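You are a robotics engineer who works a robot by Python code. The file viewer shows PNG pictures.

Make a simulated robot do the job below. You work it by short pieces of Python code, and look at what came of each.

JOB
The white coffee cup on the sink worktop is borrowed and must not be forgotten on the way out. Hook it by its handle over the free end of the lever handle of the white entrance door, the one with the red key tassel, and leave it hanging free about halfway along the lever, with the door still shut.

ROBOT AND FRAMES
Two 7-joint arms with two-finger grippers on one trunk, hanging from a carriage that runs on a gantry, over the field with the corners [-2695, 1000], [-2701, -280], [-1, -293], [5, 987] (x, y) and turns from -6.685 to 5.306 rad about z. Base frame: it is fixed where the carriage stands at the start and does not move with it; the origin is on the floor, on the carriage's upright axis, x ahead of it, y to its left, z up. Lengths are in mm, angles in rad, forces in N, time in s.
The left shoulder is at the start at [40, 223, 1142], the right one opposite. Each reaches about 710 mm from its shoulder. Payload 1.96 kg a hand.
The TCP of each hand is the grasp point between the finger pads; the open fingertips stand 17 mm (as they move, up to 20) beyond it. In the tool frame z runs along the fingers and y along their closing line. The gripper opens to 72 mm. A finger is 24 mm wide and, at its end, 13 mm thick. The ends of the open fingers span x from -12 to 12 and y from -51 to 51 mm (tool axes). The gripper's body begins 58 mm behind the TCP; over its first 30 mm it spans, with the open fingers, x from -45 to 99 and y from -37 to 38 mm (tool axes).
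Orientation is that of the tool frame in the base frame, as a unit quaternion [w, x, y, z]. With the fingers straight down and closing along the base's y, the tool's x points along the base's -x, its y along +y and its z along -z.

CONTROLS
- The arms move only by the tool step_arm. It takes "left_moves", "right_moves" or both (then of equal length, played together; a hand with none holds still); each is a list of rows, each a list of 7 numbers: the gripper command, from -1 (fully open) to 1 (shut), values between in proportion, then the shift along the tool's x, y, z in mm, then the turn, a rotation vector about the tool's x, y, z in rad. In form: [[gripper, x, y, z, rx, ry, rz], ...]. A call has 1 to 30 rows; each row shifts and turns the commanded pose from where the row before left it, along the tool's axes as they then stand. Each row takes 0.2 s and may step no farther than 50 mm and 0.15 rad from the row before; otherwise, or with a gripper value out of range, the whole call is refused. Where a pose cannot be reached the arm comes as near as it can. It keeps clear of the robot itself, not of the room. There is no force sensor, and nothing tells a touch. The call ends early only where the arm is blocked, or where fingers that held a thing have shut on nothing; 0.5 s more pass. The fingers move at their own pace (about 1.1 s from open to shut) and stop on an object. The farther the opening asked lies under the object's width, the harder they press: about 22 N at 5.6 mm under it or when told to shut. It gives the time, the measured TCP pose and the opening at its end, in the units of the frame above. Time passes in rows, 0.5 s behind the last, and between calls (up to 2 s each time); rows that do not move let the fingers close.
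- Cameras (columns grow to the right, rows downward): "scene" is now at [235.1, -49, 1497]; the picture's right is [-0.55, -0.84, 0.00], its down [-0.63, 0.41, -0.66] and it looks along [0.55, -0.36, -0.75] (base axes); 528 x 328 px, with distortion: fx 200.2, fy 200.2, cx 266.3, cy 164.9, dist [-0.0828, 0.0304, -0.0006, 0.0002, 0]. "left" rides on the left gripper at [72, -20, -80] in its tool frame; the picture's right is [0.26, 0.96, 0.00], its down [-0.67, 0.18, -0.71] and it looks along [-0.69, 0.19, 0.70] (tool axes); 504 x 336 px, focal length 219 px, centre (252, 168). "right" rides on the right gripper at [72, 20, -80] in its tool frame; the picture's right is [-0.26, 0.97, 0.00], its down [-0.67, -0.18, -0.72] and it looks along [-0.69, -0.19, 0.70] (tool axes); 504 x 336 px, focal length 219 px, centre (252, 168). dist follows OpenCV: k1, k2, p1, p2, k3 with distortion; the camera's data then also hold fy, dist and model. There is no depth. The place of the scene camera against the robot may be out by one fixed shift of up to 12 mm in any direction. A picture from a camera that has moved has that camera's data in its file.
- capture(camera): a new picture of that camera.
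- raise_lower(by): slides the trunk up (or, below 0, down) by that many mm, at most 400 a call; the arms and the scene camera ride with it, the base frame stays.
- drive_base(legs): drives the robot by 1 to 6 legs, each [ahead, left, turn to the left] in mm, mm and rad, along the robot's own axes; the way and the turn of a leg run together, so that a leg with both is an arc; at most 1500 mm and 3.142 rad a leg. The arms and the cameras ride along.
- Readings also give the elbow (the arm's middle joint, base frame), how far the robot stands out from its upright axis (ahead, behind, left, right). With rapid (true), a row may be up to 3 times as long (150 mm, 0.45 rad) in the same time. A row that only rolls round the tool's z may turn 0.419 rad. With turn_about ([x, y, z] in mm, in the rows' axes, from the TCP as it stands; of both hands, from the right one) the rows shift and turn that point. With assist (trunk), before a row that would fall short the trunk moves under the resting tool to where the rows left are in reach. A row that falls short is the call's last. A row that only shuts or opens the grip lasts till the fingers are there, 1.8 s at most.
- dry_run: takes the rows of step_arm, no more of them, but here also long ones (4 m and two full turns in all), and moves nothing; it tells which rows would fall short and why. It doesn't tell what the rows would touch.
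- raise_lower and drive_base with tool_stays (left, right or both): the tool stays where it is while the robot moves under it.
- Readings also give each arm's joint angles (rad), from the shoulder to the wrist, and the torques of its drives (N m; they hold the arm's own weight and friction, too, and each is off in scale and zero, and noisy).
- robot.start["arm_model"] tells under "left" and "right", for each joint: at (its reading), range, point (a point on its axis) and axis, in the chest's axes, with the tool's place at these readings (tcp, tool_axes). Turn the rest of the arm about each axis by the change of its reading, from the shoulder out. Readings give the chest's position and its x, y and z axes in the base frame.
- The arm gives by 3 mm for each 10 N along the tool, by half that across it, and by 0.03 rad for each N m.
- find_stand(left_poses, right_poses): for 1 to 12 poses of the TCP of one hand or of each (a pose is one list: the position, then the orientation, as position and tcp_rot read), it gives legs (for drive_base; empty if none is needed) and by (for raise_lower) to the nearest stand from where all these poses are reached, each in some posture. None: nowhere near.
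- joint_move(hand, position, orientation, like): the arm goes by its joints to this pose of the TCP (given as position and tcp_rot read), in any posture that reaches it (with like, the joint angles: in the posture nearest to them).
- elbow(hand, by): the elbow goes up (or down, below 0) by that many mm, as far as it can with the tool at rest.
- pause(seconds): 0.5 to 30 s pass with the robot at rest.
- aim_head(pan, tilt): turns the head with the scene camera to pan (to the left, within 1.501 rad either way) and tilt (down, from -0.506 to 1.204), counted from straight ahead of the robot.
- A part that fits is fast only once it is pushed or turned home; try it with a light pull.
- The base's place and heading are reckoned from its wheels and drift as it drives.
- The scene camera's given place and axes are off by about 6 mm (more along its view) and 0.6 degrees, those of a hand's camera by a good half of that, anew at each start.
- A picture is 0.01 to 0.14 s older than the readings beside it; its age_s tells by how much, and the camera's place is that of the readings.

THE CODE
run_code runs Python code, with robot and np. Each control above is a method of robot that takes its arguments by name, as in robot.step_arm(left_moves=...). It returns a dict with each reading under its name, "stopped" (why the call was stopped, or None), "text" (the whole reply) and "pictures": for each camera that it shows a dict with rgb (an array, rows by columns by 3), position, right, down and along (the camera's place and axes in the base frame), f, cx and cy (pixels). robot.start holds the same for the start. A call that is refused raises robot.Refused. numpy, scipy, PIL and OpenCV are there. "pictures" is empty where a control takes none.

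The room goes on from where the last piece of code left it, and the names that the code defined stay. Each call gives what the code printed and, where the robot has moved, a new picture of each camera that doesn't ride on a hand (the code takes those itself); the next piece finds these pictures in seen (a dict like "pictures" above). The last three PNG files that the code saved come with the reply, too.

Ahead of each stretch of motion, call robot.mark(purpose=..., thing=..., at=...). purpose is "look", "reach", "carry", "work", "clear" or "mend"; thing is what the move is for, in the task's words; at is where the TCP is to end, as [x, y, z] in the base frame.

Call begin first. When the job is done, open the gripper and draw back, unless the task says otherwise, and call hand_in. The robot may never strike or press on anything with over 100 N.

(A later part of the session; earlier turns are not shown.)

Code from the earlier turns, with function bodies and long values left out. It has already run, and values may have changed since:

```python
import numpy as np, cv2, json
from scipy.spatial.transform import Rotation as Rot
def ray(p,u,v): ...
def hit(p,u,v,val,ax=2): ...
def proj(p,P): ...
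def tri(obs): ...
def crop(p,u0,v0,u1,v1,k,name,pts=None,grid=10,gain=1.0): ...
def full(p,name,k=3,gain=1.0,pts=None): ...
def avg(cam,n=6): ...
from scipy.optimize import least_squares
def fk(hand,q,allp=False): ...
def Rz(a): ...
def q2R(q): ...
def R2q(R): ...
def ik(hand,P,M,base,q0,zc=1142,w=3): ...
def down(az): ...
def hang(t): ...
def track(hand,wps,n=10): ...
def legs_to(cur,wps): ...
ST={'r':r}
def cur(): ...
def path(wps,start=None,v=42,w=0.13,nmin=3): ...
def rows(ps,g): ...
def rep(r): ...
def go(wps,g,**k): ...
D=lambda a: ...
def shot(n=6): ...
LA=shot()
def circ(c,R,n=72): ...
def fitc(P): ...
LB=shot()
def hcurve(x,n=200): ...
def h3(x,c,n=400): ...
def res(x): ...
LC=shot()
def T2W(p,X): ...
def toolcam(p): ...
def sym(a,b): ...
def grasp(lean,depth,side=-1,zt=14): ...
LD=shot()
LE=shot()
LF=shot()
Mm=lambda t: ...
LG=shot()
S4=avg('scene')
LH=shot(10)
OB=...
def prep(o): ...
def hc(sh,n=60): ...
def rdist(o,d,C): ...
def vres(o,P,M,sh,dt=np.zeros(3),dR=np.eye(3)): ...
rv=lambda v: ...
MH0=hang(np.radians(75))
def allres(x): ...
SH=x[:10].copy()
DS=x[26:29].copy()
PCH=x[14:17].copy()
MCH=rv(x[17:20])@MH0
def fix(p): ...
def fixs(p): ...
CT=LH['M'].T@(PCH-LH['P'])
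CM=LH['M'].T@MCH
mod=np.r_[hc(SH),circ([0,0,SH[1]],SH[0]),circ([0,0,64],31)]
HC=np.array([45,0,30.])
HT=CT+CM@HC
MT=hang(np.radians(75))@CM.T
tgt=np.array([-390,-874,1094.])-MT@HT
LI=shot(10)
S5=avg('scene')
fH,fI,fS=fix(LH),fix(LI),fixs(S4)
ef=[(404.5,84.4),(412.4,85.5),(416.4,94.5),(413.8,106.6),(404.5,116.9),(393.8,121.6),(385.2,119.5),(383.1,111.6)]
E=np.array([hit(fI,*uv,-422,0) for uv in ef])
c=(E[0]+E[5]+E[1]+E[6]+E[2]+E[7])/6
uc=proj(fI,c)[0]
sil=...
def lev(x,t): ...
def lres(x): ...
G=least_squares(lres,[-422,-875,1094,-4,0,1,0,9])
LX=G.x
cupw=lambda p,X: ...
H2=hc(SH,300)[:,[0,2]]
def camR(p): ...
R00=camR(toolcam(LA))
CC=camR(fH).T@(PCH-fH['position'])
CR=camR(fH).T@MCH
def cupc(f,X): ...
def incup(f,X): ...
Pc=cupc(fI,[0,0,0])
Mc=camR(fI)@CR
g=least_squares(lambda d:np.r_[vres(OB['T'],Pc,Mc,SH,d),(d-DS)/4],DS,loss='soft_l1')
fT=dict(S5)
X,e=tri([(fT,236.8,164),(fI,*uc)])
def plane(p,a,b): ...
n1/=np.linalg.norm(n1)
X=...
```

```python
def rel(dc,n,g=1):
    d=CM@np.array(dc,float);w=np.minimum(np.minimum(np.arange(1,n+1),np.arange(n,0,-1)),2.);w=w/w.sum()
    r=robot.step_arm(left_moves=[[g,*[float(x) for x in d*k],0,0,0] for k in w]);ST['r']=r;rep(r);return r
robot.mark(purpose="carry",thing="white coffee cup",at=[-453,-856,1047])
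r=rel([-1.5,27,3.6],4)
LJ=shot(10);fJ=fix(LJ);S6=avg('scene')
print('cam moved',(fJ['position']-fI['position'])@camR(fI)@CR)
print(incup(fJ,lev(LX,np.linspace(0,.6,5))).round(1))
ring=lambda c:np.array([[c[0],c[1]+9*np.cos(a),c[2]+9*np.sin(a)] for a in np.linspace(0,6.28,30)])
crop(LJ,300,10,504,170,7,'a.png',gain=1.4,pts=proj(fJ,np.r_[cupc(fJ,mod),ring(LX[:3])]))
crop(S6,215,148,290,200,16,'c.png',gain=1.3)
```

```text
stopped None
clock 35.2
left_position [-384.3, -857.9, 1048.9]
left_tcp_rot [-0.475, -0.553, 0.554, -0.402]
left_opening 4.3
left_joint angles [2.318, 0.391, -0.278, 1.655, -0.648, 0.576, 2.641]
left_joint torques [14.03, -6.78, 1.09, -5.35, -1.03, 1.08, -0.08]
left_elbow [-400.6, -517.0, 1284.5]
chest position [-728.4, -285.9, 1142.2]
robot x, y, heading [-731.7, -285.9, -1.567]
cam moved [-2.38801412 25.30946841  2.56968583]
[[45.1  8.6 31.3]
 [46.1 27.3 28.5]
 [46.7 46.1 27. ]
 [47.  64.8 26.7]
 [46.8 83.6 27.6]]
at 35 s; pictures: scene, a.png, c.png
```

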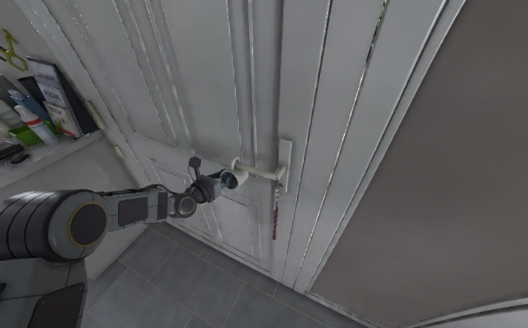

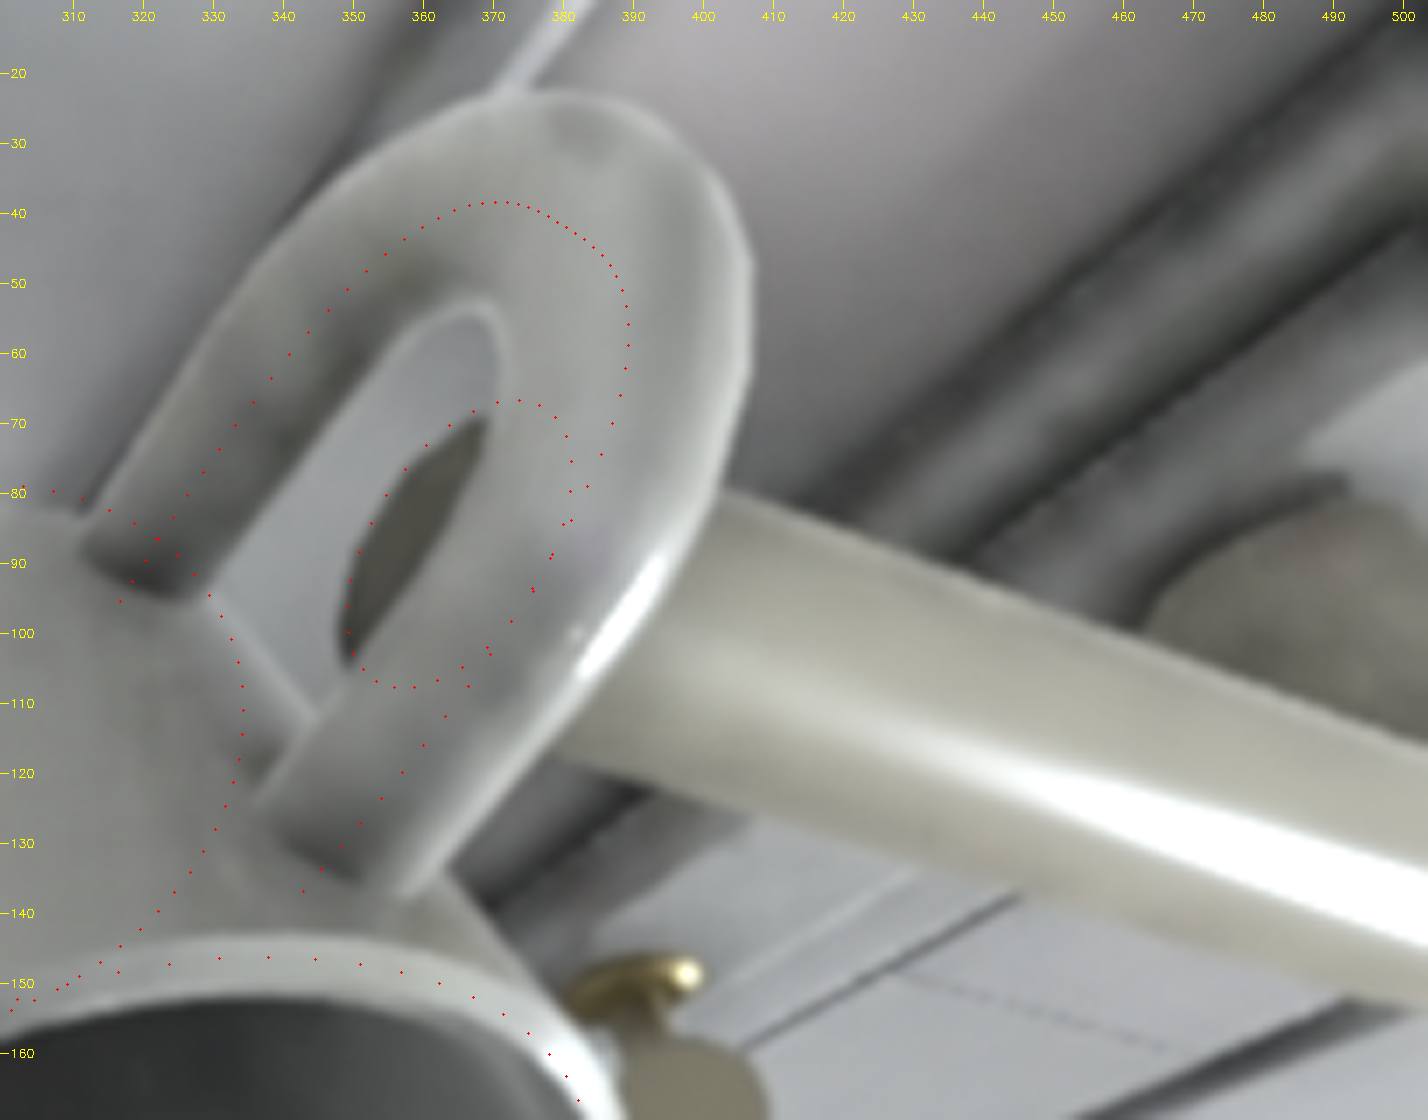

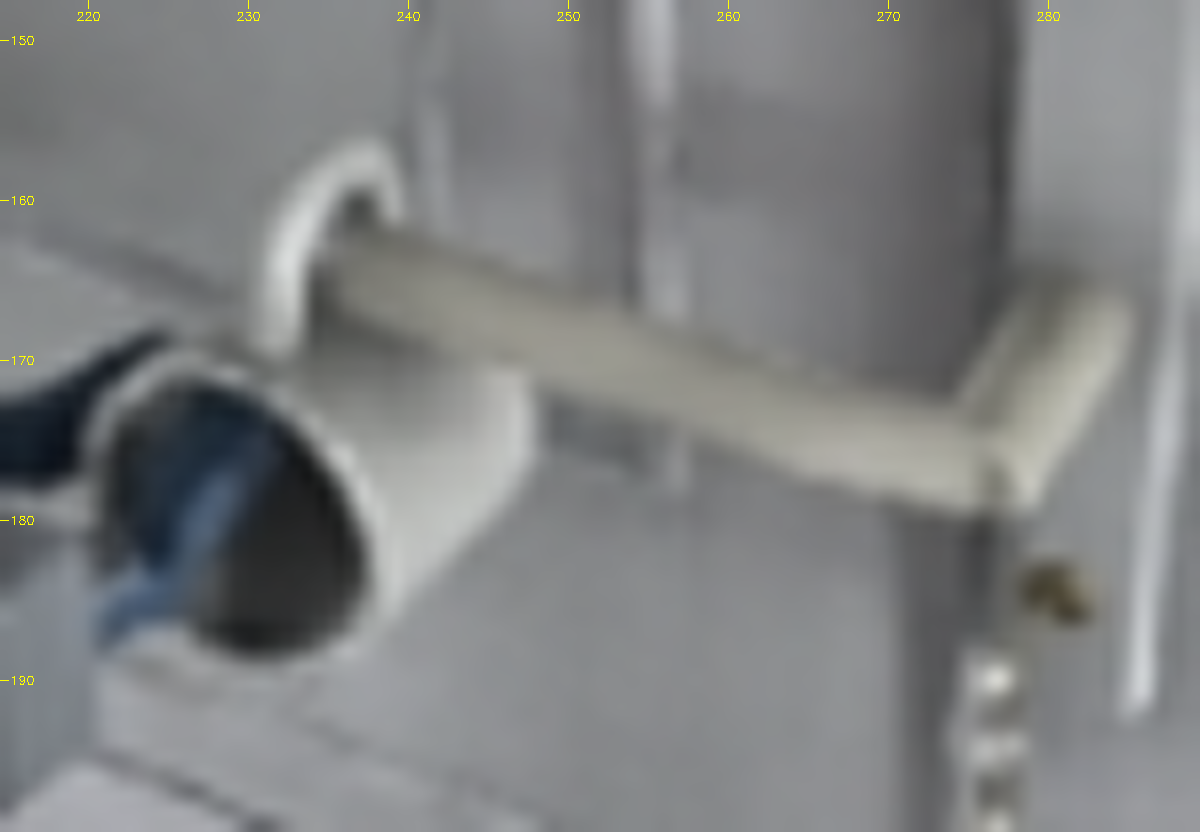

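```python
r=rel([0,22,0],5)
LK=shot(10);fK=fix(LK);S7=avg('scene')
print('cam moved',(fK['position']-fJ['position'])@camR(fI)@CR)
print(incup(fK,lev(LX,np.linspace(0,.6,5))).round(1))
crop(LK,270,10,474,170,7,'a.png',gain=1.4,pts=proj(fK,np.r_[cupc(fK,mod),ring(LX[:3])]))
crop(S7,215,148,290,200,16,'c.png',gain=1.3)
```

```text
stopped None
clock 36.6
left_position [-405.0, -858.6, 1049.7]
left_tcp_rot [-0.476, -0.552, 0.554, -0.402]
left_opening 4.3
left_joint angles [2.332, 0.356, -0.225, 1.7, -0.585, 0.616, 2.66]
left_joint torques [14.17, -6.17, 1.06, -5.17, -0.96, 1.11, 0.0]
left_elbow [-411.7, -515.6, 1290.4]
chest position [-728.4, -285.9, 1142.2]
robot x, y, heading [-731.7, -285.9, -1.567]
cam moved [-0.0153894  23.60033066  0.24933561]
[[ 45.2 -14.9  31. ]
 [ 46.2   3.8  28.2]
 [ 46.9  22.6  26.6]
 [ 47.2  41.3  26.3]
 [ 47.1  60.1  27.2]]
at 37 s; pictures: scene, a.png, c.png
```

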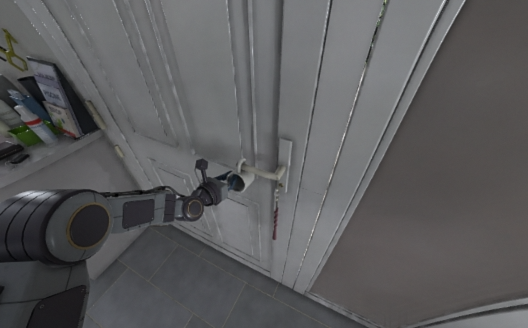

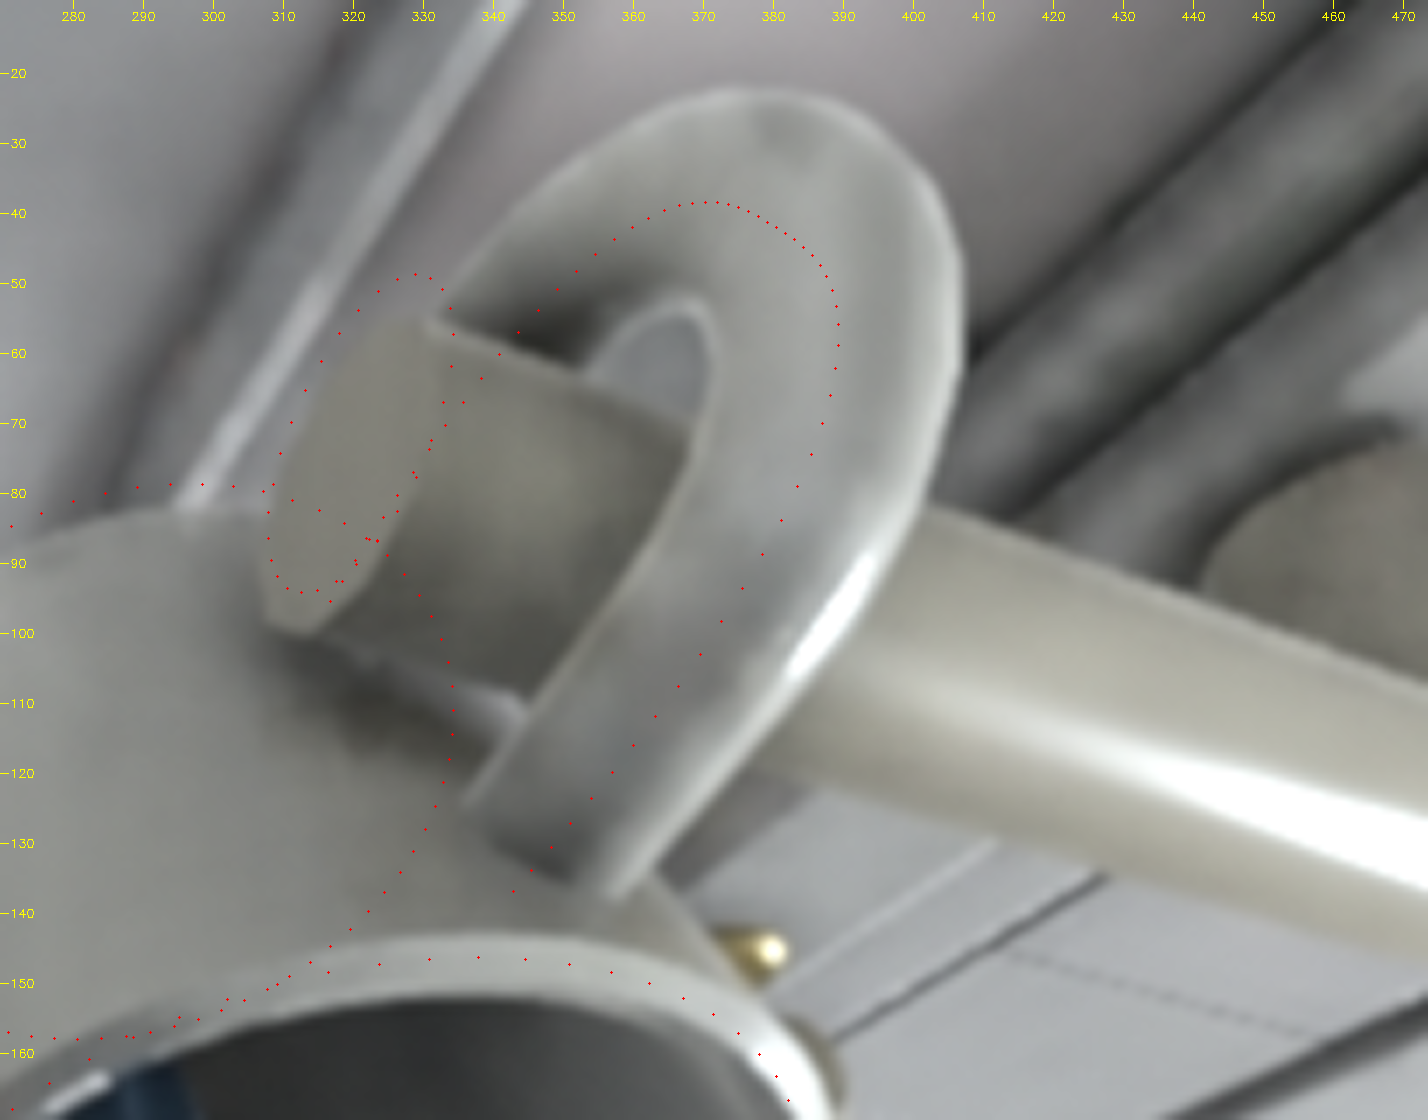

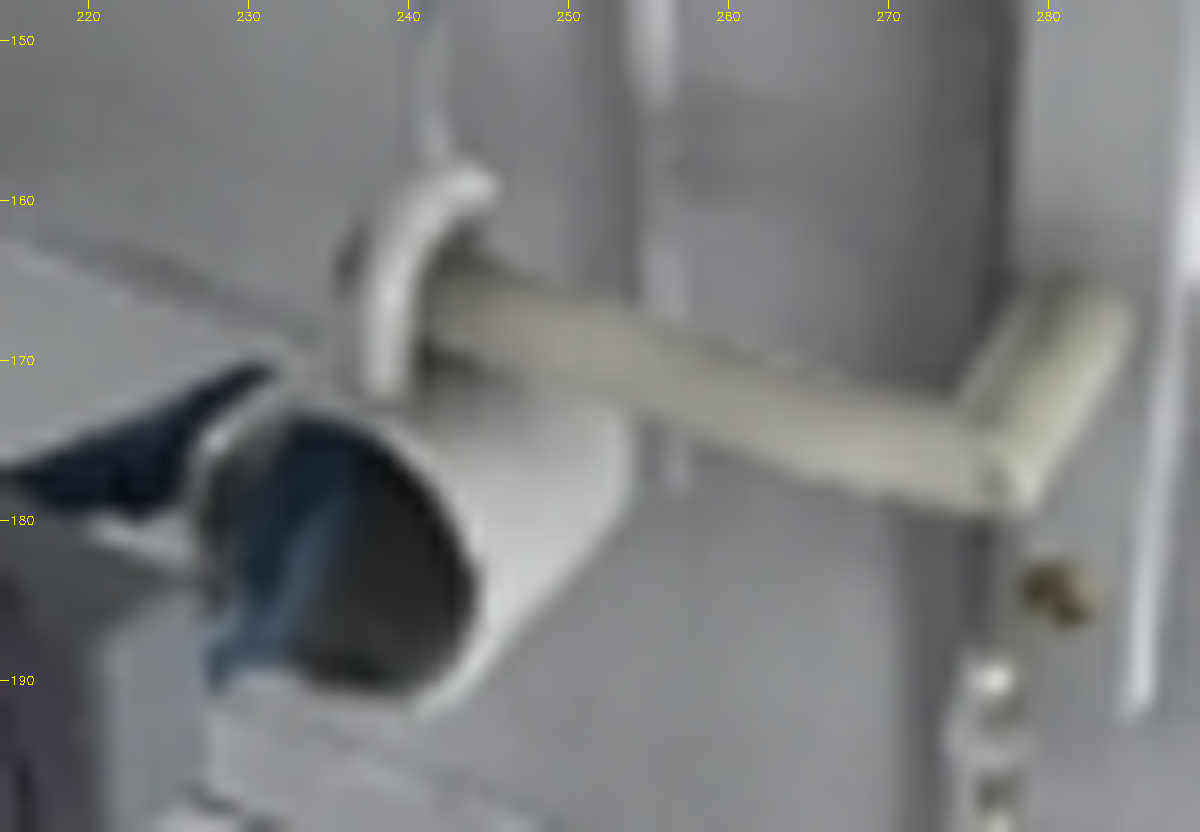

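```python
steps=[[-.4,6,-.5],[-.3,11,-.8],[0,12,-.7],[0,11,-.4],[-.5,7,0],[-1.5,2,0],[-1.2,0,0]]
r=robot.step_arm(left_moves=[[1,*[float(v) for v in CM@np.array(d)],0,0,0] for d in steps]);ST['r']=r;rep(r)
LL=shot(10);fL=fix(LL);S8=avg('scene')
print('cam moved',(fL['position']-fK['position'])@camR(fI)@CR)
print(incup(fL,lev(LX,np.linspace(0,1,5))).round(1))
crop(LL,170,0,504,245,4,'a.png',gain=1.4,pts=proj(fL,np.r_[cupc(fL,mod),ring(LX[:3]),lev(LX,np.linspace(0,1,20))]))
crop(S8,215,148,300,210,14,'c.png',gain=1.3)
```

```text
stopped None
clock 38.2
left_position [-455.0, -857.1, 1047.6]
left_tcp_rot [-0.476, -0.553, 0.553, -0.402]
left_opening 4.3
left_joint angles [2.351, 0.323, -0.068, 1.794, -0.415, 0.707, 2.683]
left_joint torques [12.23, -4.68, 1.27, -4.47, -0.94, 0.96, -0.12]
left_elbow [-420.3, -518.4, 1298.0]
chest position [-728.3, -286.1, 1141.8]
robot x, y, heading [-731.7, -285.9, -1.567]
cam moved [-1.63278201 48.89049536 -1.94813874]
[[ 46.7 -63.9  32.9]
 [ 48.1 -32.6  28.9]
 [ 48.6  -1.4  28.4]
 [ 47.9  29.9  31.3]
 [ 46.3  61.1  37.8]]
at 38 s; pictures: scene, a.png, c.png
```

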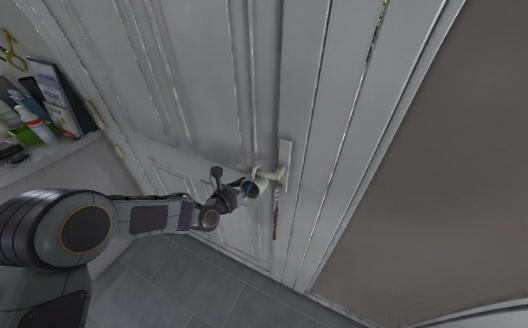

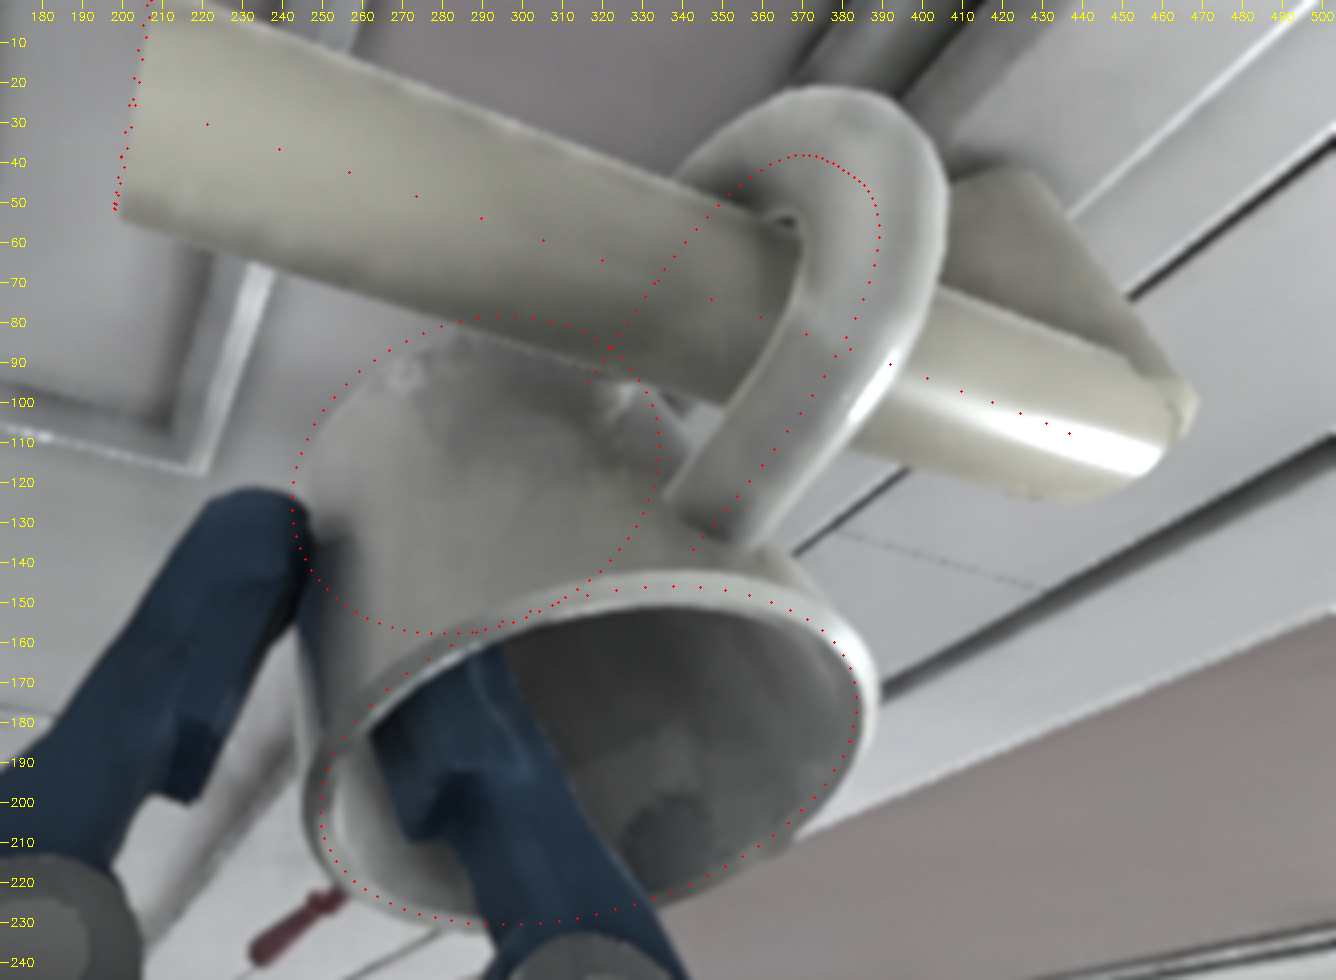

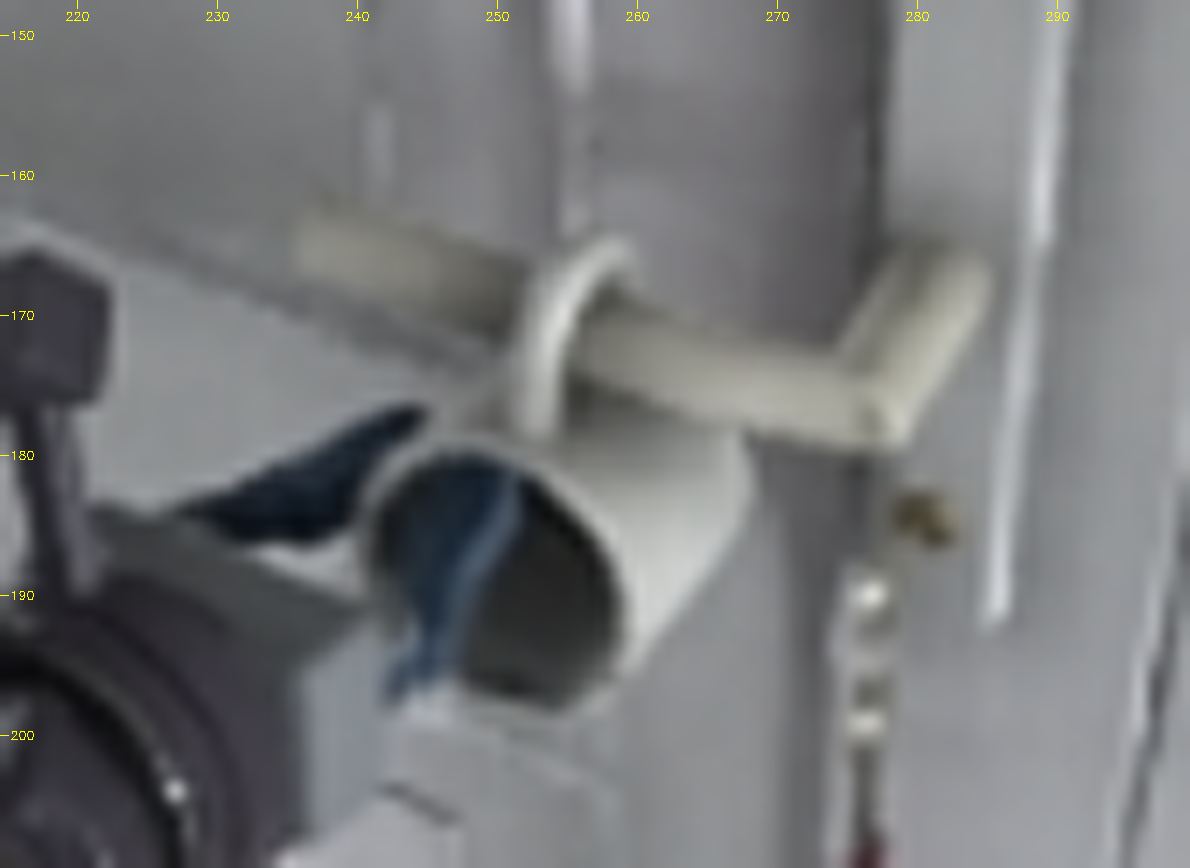

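```python
robot.mark(purpose="clear",thing="white coffee cup",at=[-452,-745,1077])
r=robot.step_arm(left_moves=[[0.1,0,0,0,0,0,0]]);ST['r']=r;rep(r)
LM=shot(3);S9=avg('scene')
crop(LM,150,0,504,245,4,'a.png',gain=1.4)
crop(S9,215,148,300,210,14,'c.png',gain=1.3)
```

```text
stopped None
clock 39.2
left_position [-454.7, -855.1, 1046.9]
left_tcp_rot [-0.476, -0.553, 0.553, -0.402]
left_opening 32.1
left_joint angles [2.351, 0.325, -0.072, 1.796, -0.421, 0.707, 2.679]
left_joint torques [12.66, -4.85, 1.21, -4.89, -0.88, 0.91, -0.08]
left_elbow [-421.2, -518.7, 1295.4]
chest position [-728.3, -286.0, 1141.8]
robot x, y, heading [-731.7, -285.9, -1.567]
at 41 s; pictures: scene, a.png, c.png
```

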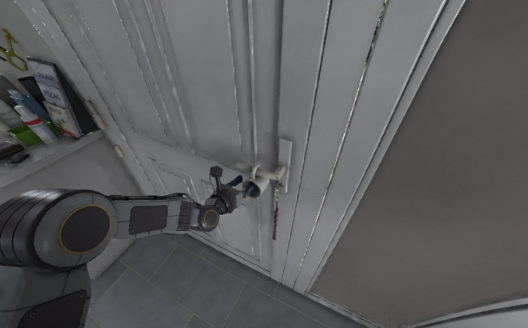

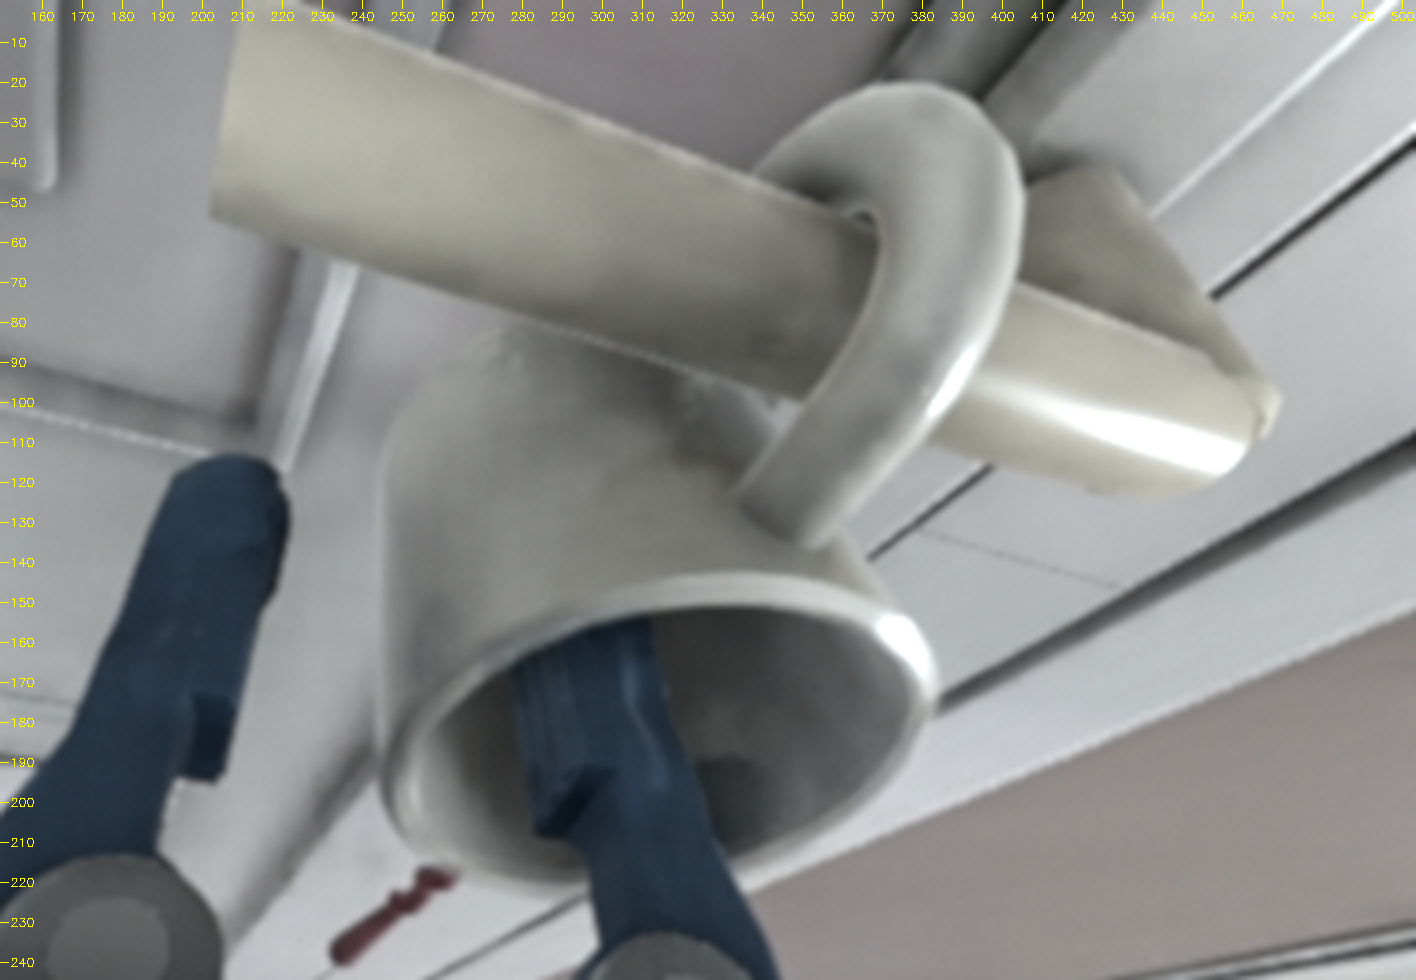

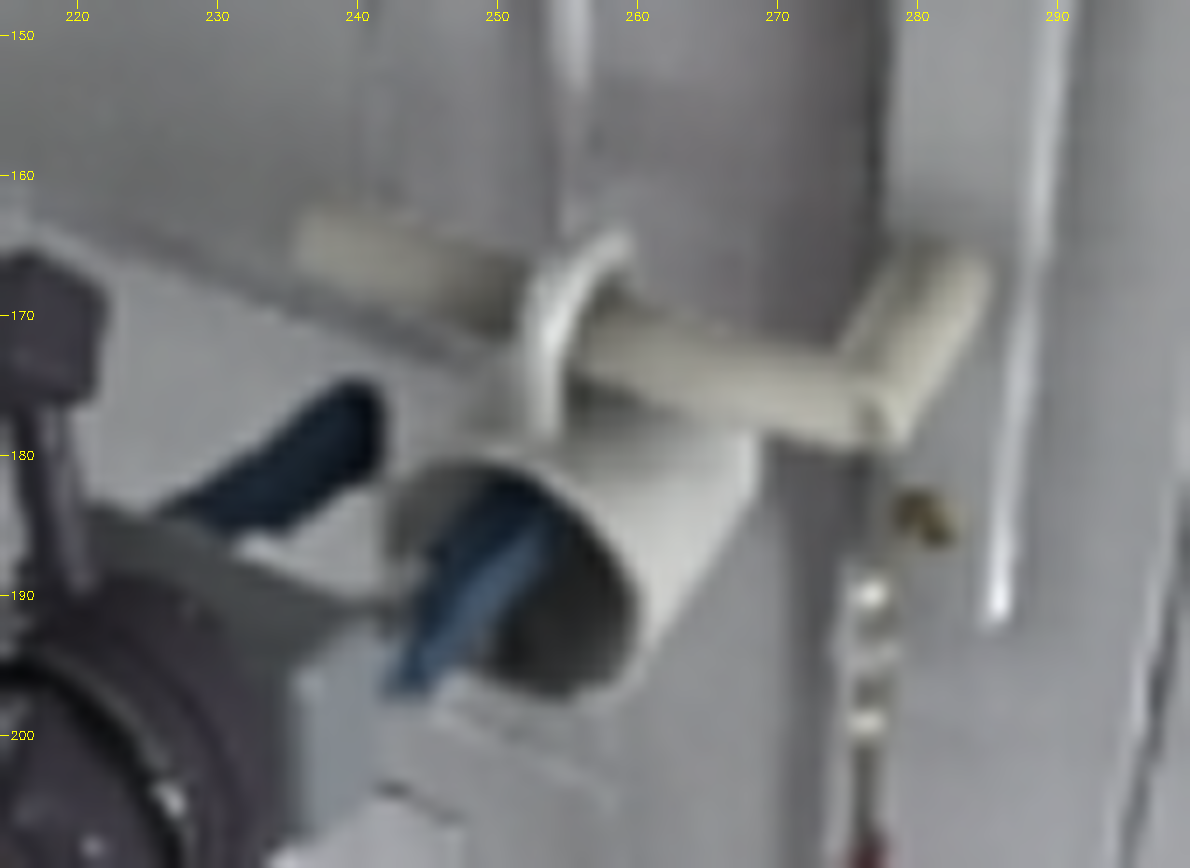

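```python
steps=[(.1,[-.5,0,-6]),(.1,[-1,0,-13]),(.1,[-1.3,0,-18]),(.1,[-1,0,-22]),(.1,[0,0,-24]),(-1,[0,0,-24]),(-1,[0,0,-18]),(-1,[0,0,-9])]
rw=[[g,*[float(v) for v in CM@np.array(d)],0,0,0] for g,d in steps]
t=robot.dry_run(left_moves=rw)['text'];print(t)
assert 'every row' in t
P,M=cur();robot.mark(purpose="clear",thing="white coffee cup",at=(P+M@np.array(rw)[:,1:4].sum(0)).round().tolist())
r=robot.step_arm(left_moves=rw);ST['r']=r;rep(r)
LN=shot(4);S10=avg('scene')
full(LN,'a.png',3,gain=1.3)
crop(S10,205,130,310,245,9,'c.png',gain=1.3)
```

```text
every row is in reach
stopped None
clock 43.1
left_position [-454.4, -723.8, 1077.8]
left_tcp_rot [-0.477, -0.551, 0.552, -0.405]
left_opening 71.9
left_joint angles [2.704, 0.422, -0.361, 2.4, -0.829, 0.833, 2.173]
left_joint torques [8.4, -5.61, 1.11, -2.84, -1.34, 0.45, -0.11]
left_elbow [-390.7, -449.4, 1343.4]
chest position [-728.3, -286.0, 1142.0]
robot x, y, heading [-731.7, -285.9, -1.567]
at 43 s; pictures: scene, a.png, c.png
```

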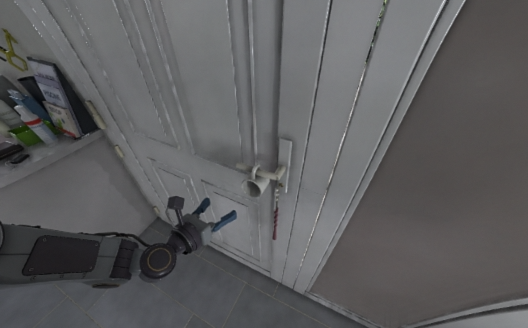

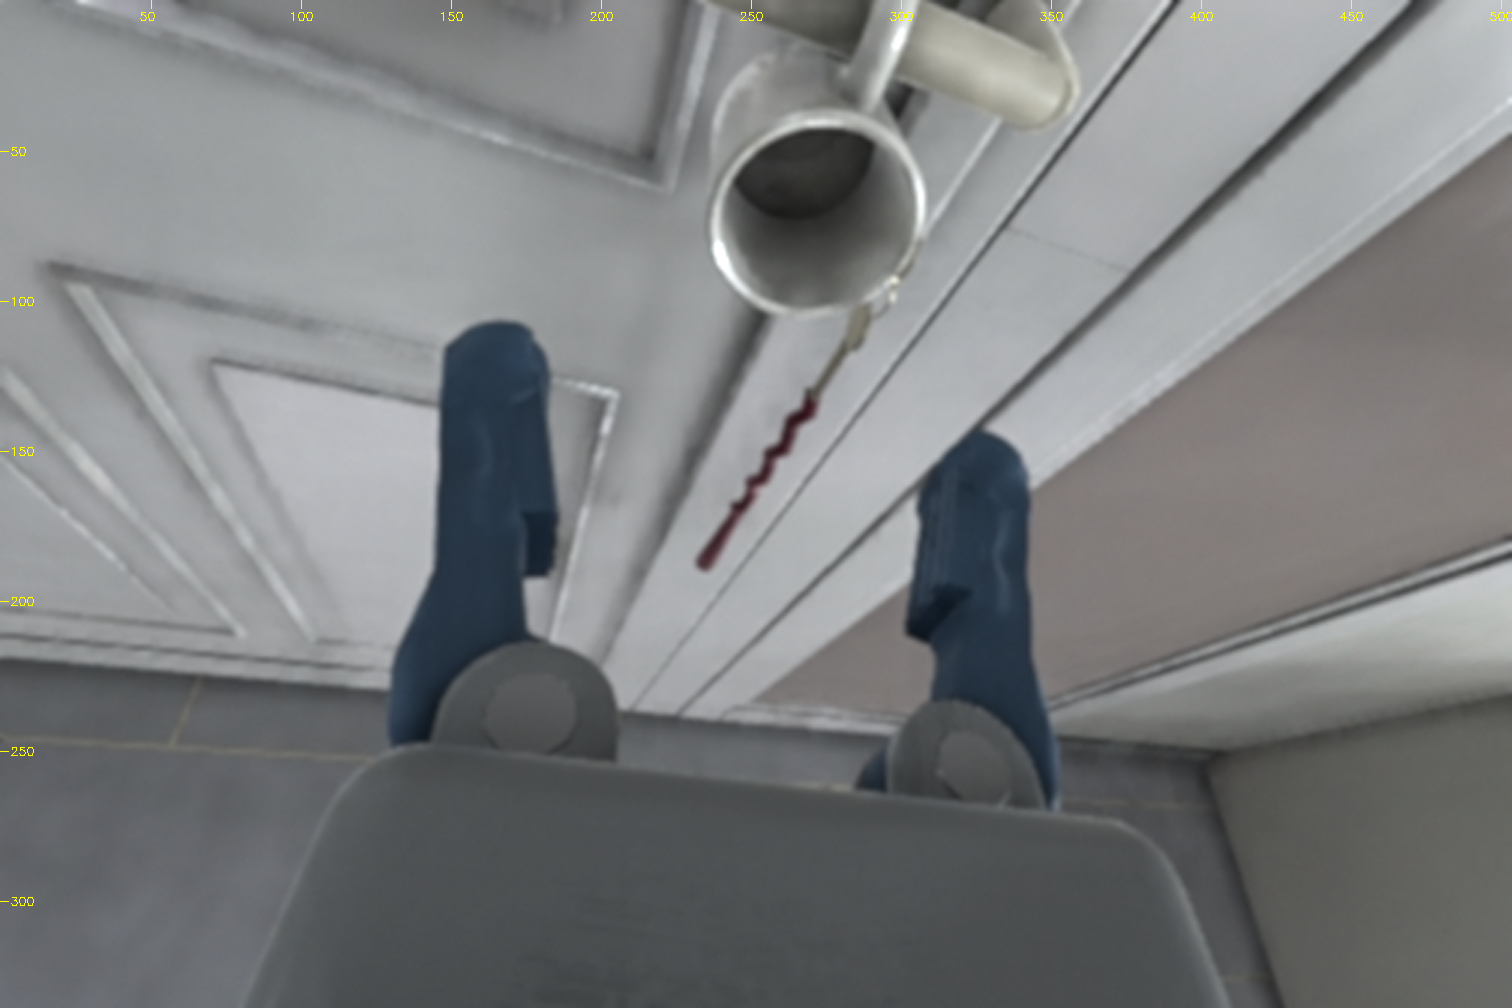

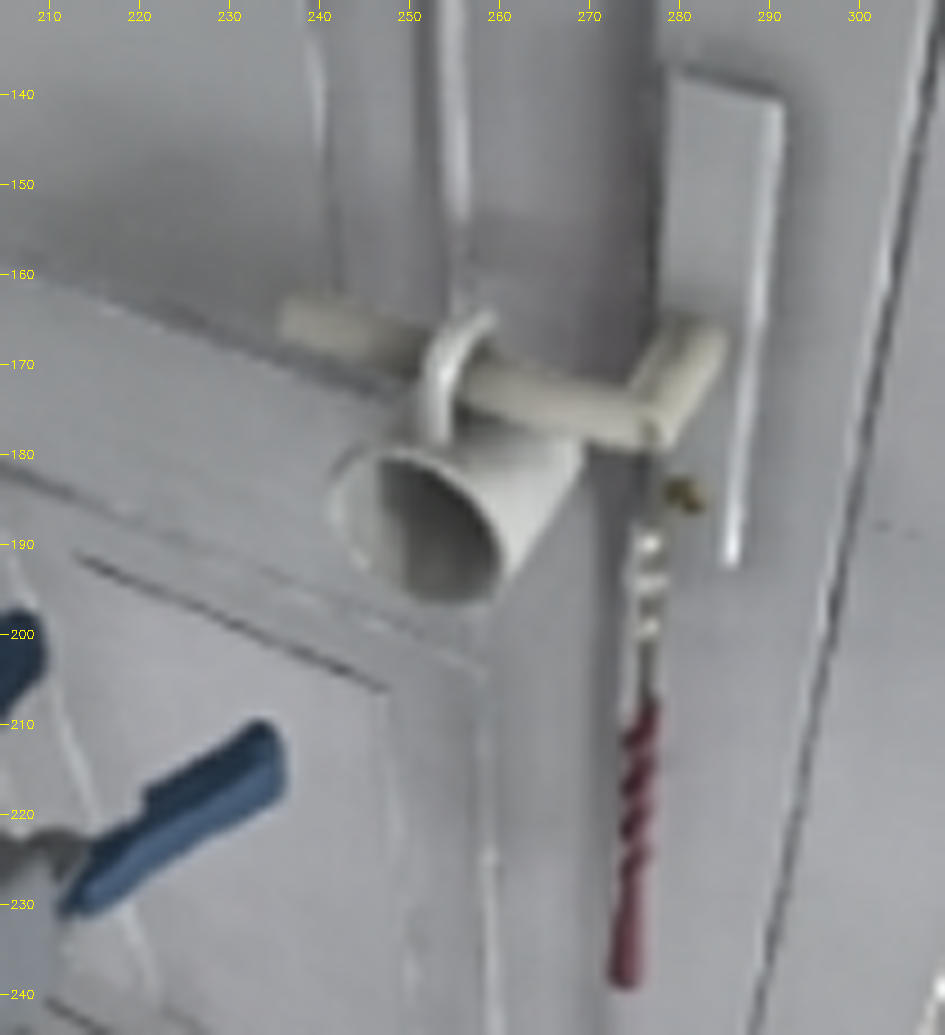

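```python
r=robot.pause(seconds=2);ST['r']=r
LO=shot(4);S11=avg('scene')
a=LN['rgb'][0:110,225:365].mean(2);b=LO['rgb'][0:110,225:365].mean(2)
print('shift px',cv2.phaseCorrelate(a,b)[0],'mean diff',np.abs(a-b).mean())
print('door panel corner',tri([(fix(LO),205,131),(fH,68,140),(fixs(S11),247.5,206)][0:1]+[(fixs(S11),259,204)]))
print('lower panel corner',tri([(fH,68,140),(fI,50.5,165),(fix(LO),23,94)]))
print('cup nearest y to the door',cupc(fL,circ([0,0,69],31))[:,1].min())
crop(LO,210,0,380,130,7,'a.png',gain=1.3)
```

```text
shift px (-0.476350185854443, 0.04743158206113662) mean diff 3.7613528138528136
door panel corner (array([-450.46234457, -947.50405854,  822.92531551]), [1.7, 1.7])
lower panel corner (array([-159.4773906 , -946.58965709,  813.0289628 ]), [1.0, 0.6, 0.4])
cup nearest y to the door -909.8940562455433
at 45 s; pictures: scene, a.png
```

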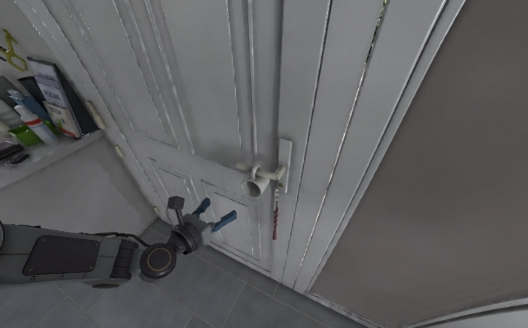

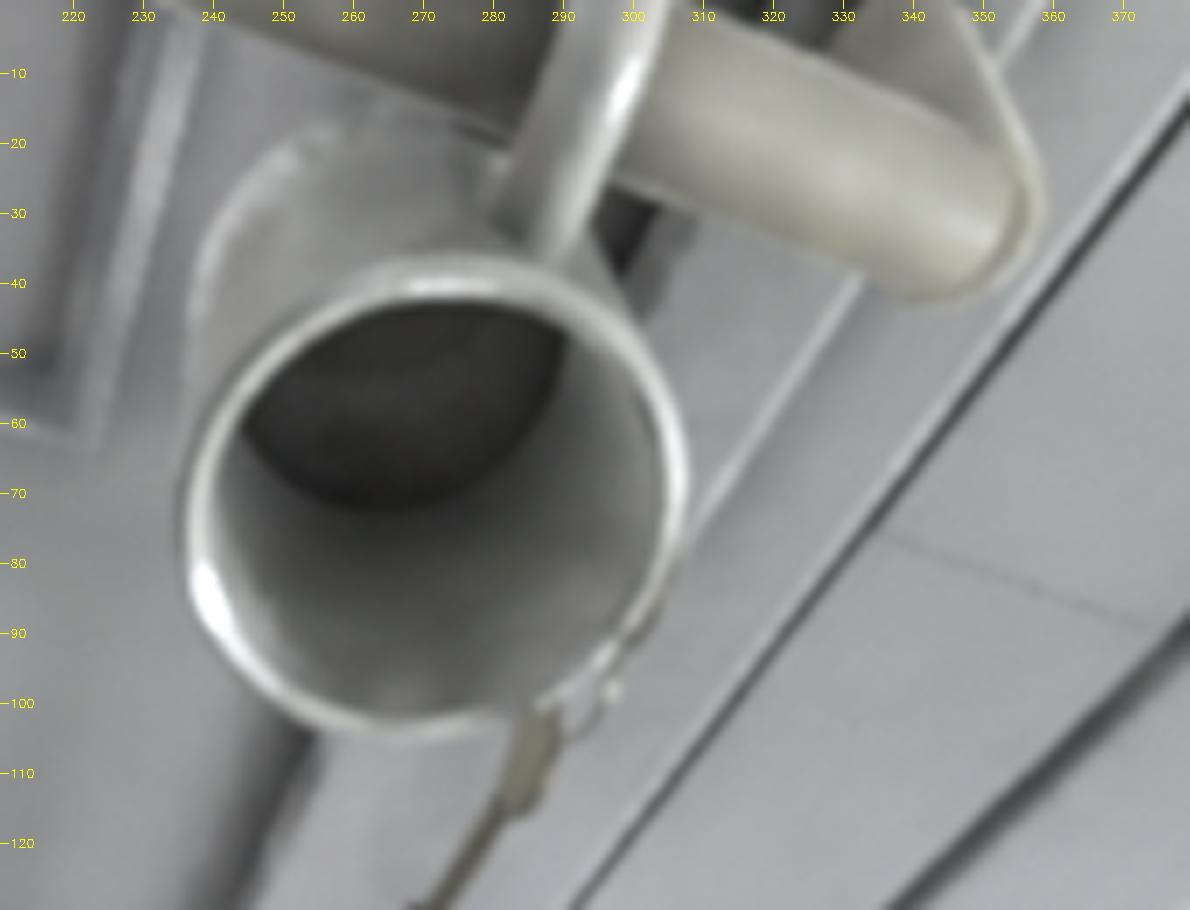

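```python
def sway(n=8):
    ims=[robot.capture(camera='left')['pictures']['left']['rgb'][45:100,243:303].astype(np.float32).mean(2) for _ in range(n)]
    out=[]
    for im in ims[1:]:
        W=np.eye(2,3,dtype=np.float32);cv2.findTransformECC(ims[0],im,W,cv2.MOTION_TRANSLATION);out.append(W[:,2].copy())
    return np.array(out).round(2).T
print(sway())
r=robot.pause(seconds=3);ST['r']=r
print(sway())
crop(avg('scene'),215,148,300,210,12,'c.png',gain=1.3)
```

```text
[[ 0.01 -0.01 -0.   -0.    0.01 -0.    0.01]
 [-0.    0.01  0.01  0.01 -0.    0.01  0.01]]
[[-0.    0.   -0.   -0.01 -0.02  0.01  0.  ]
 [ 0.    0.    0.   -0.01 -0.   -0.    0.  ]]
at 48 s; pictures: scene, c.png
```

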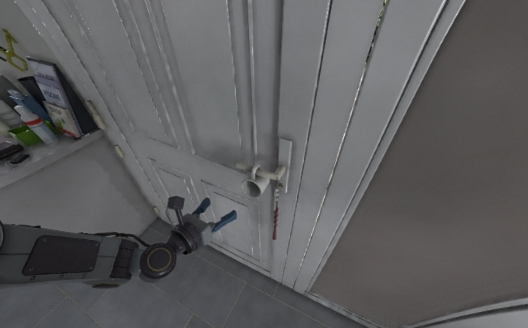

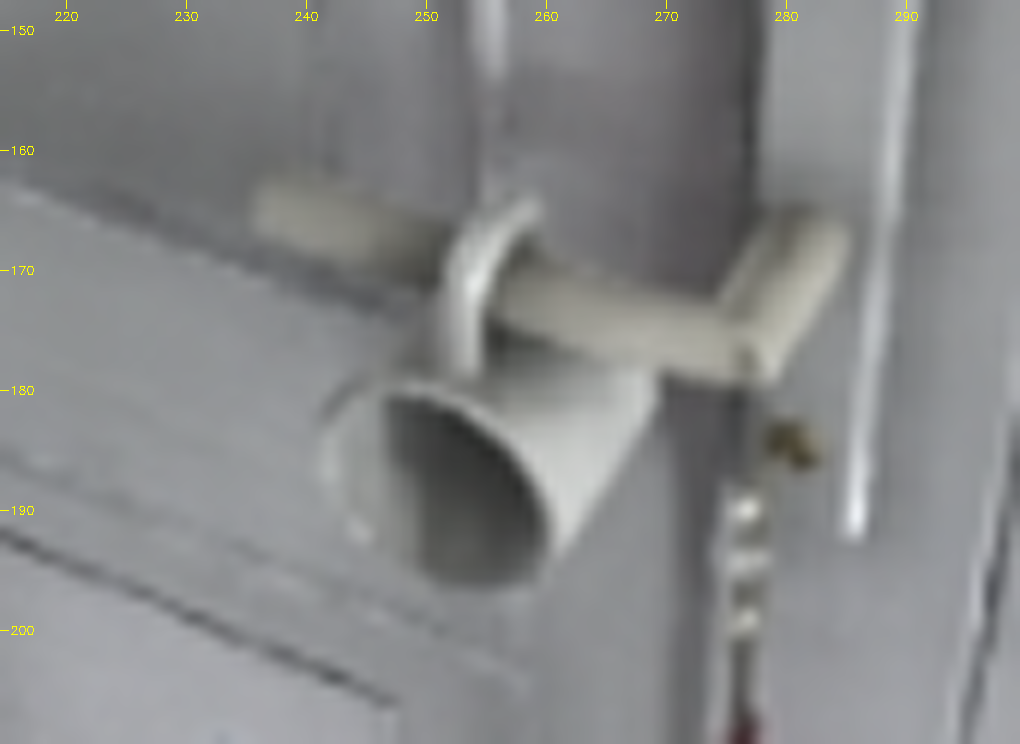

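Request:
hand_in()

```text
Handed in.
```

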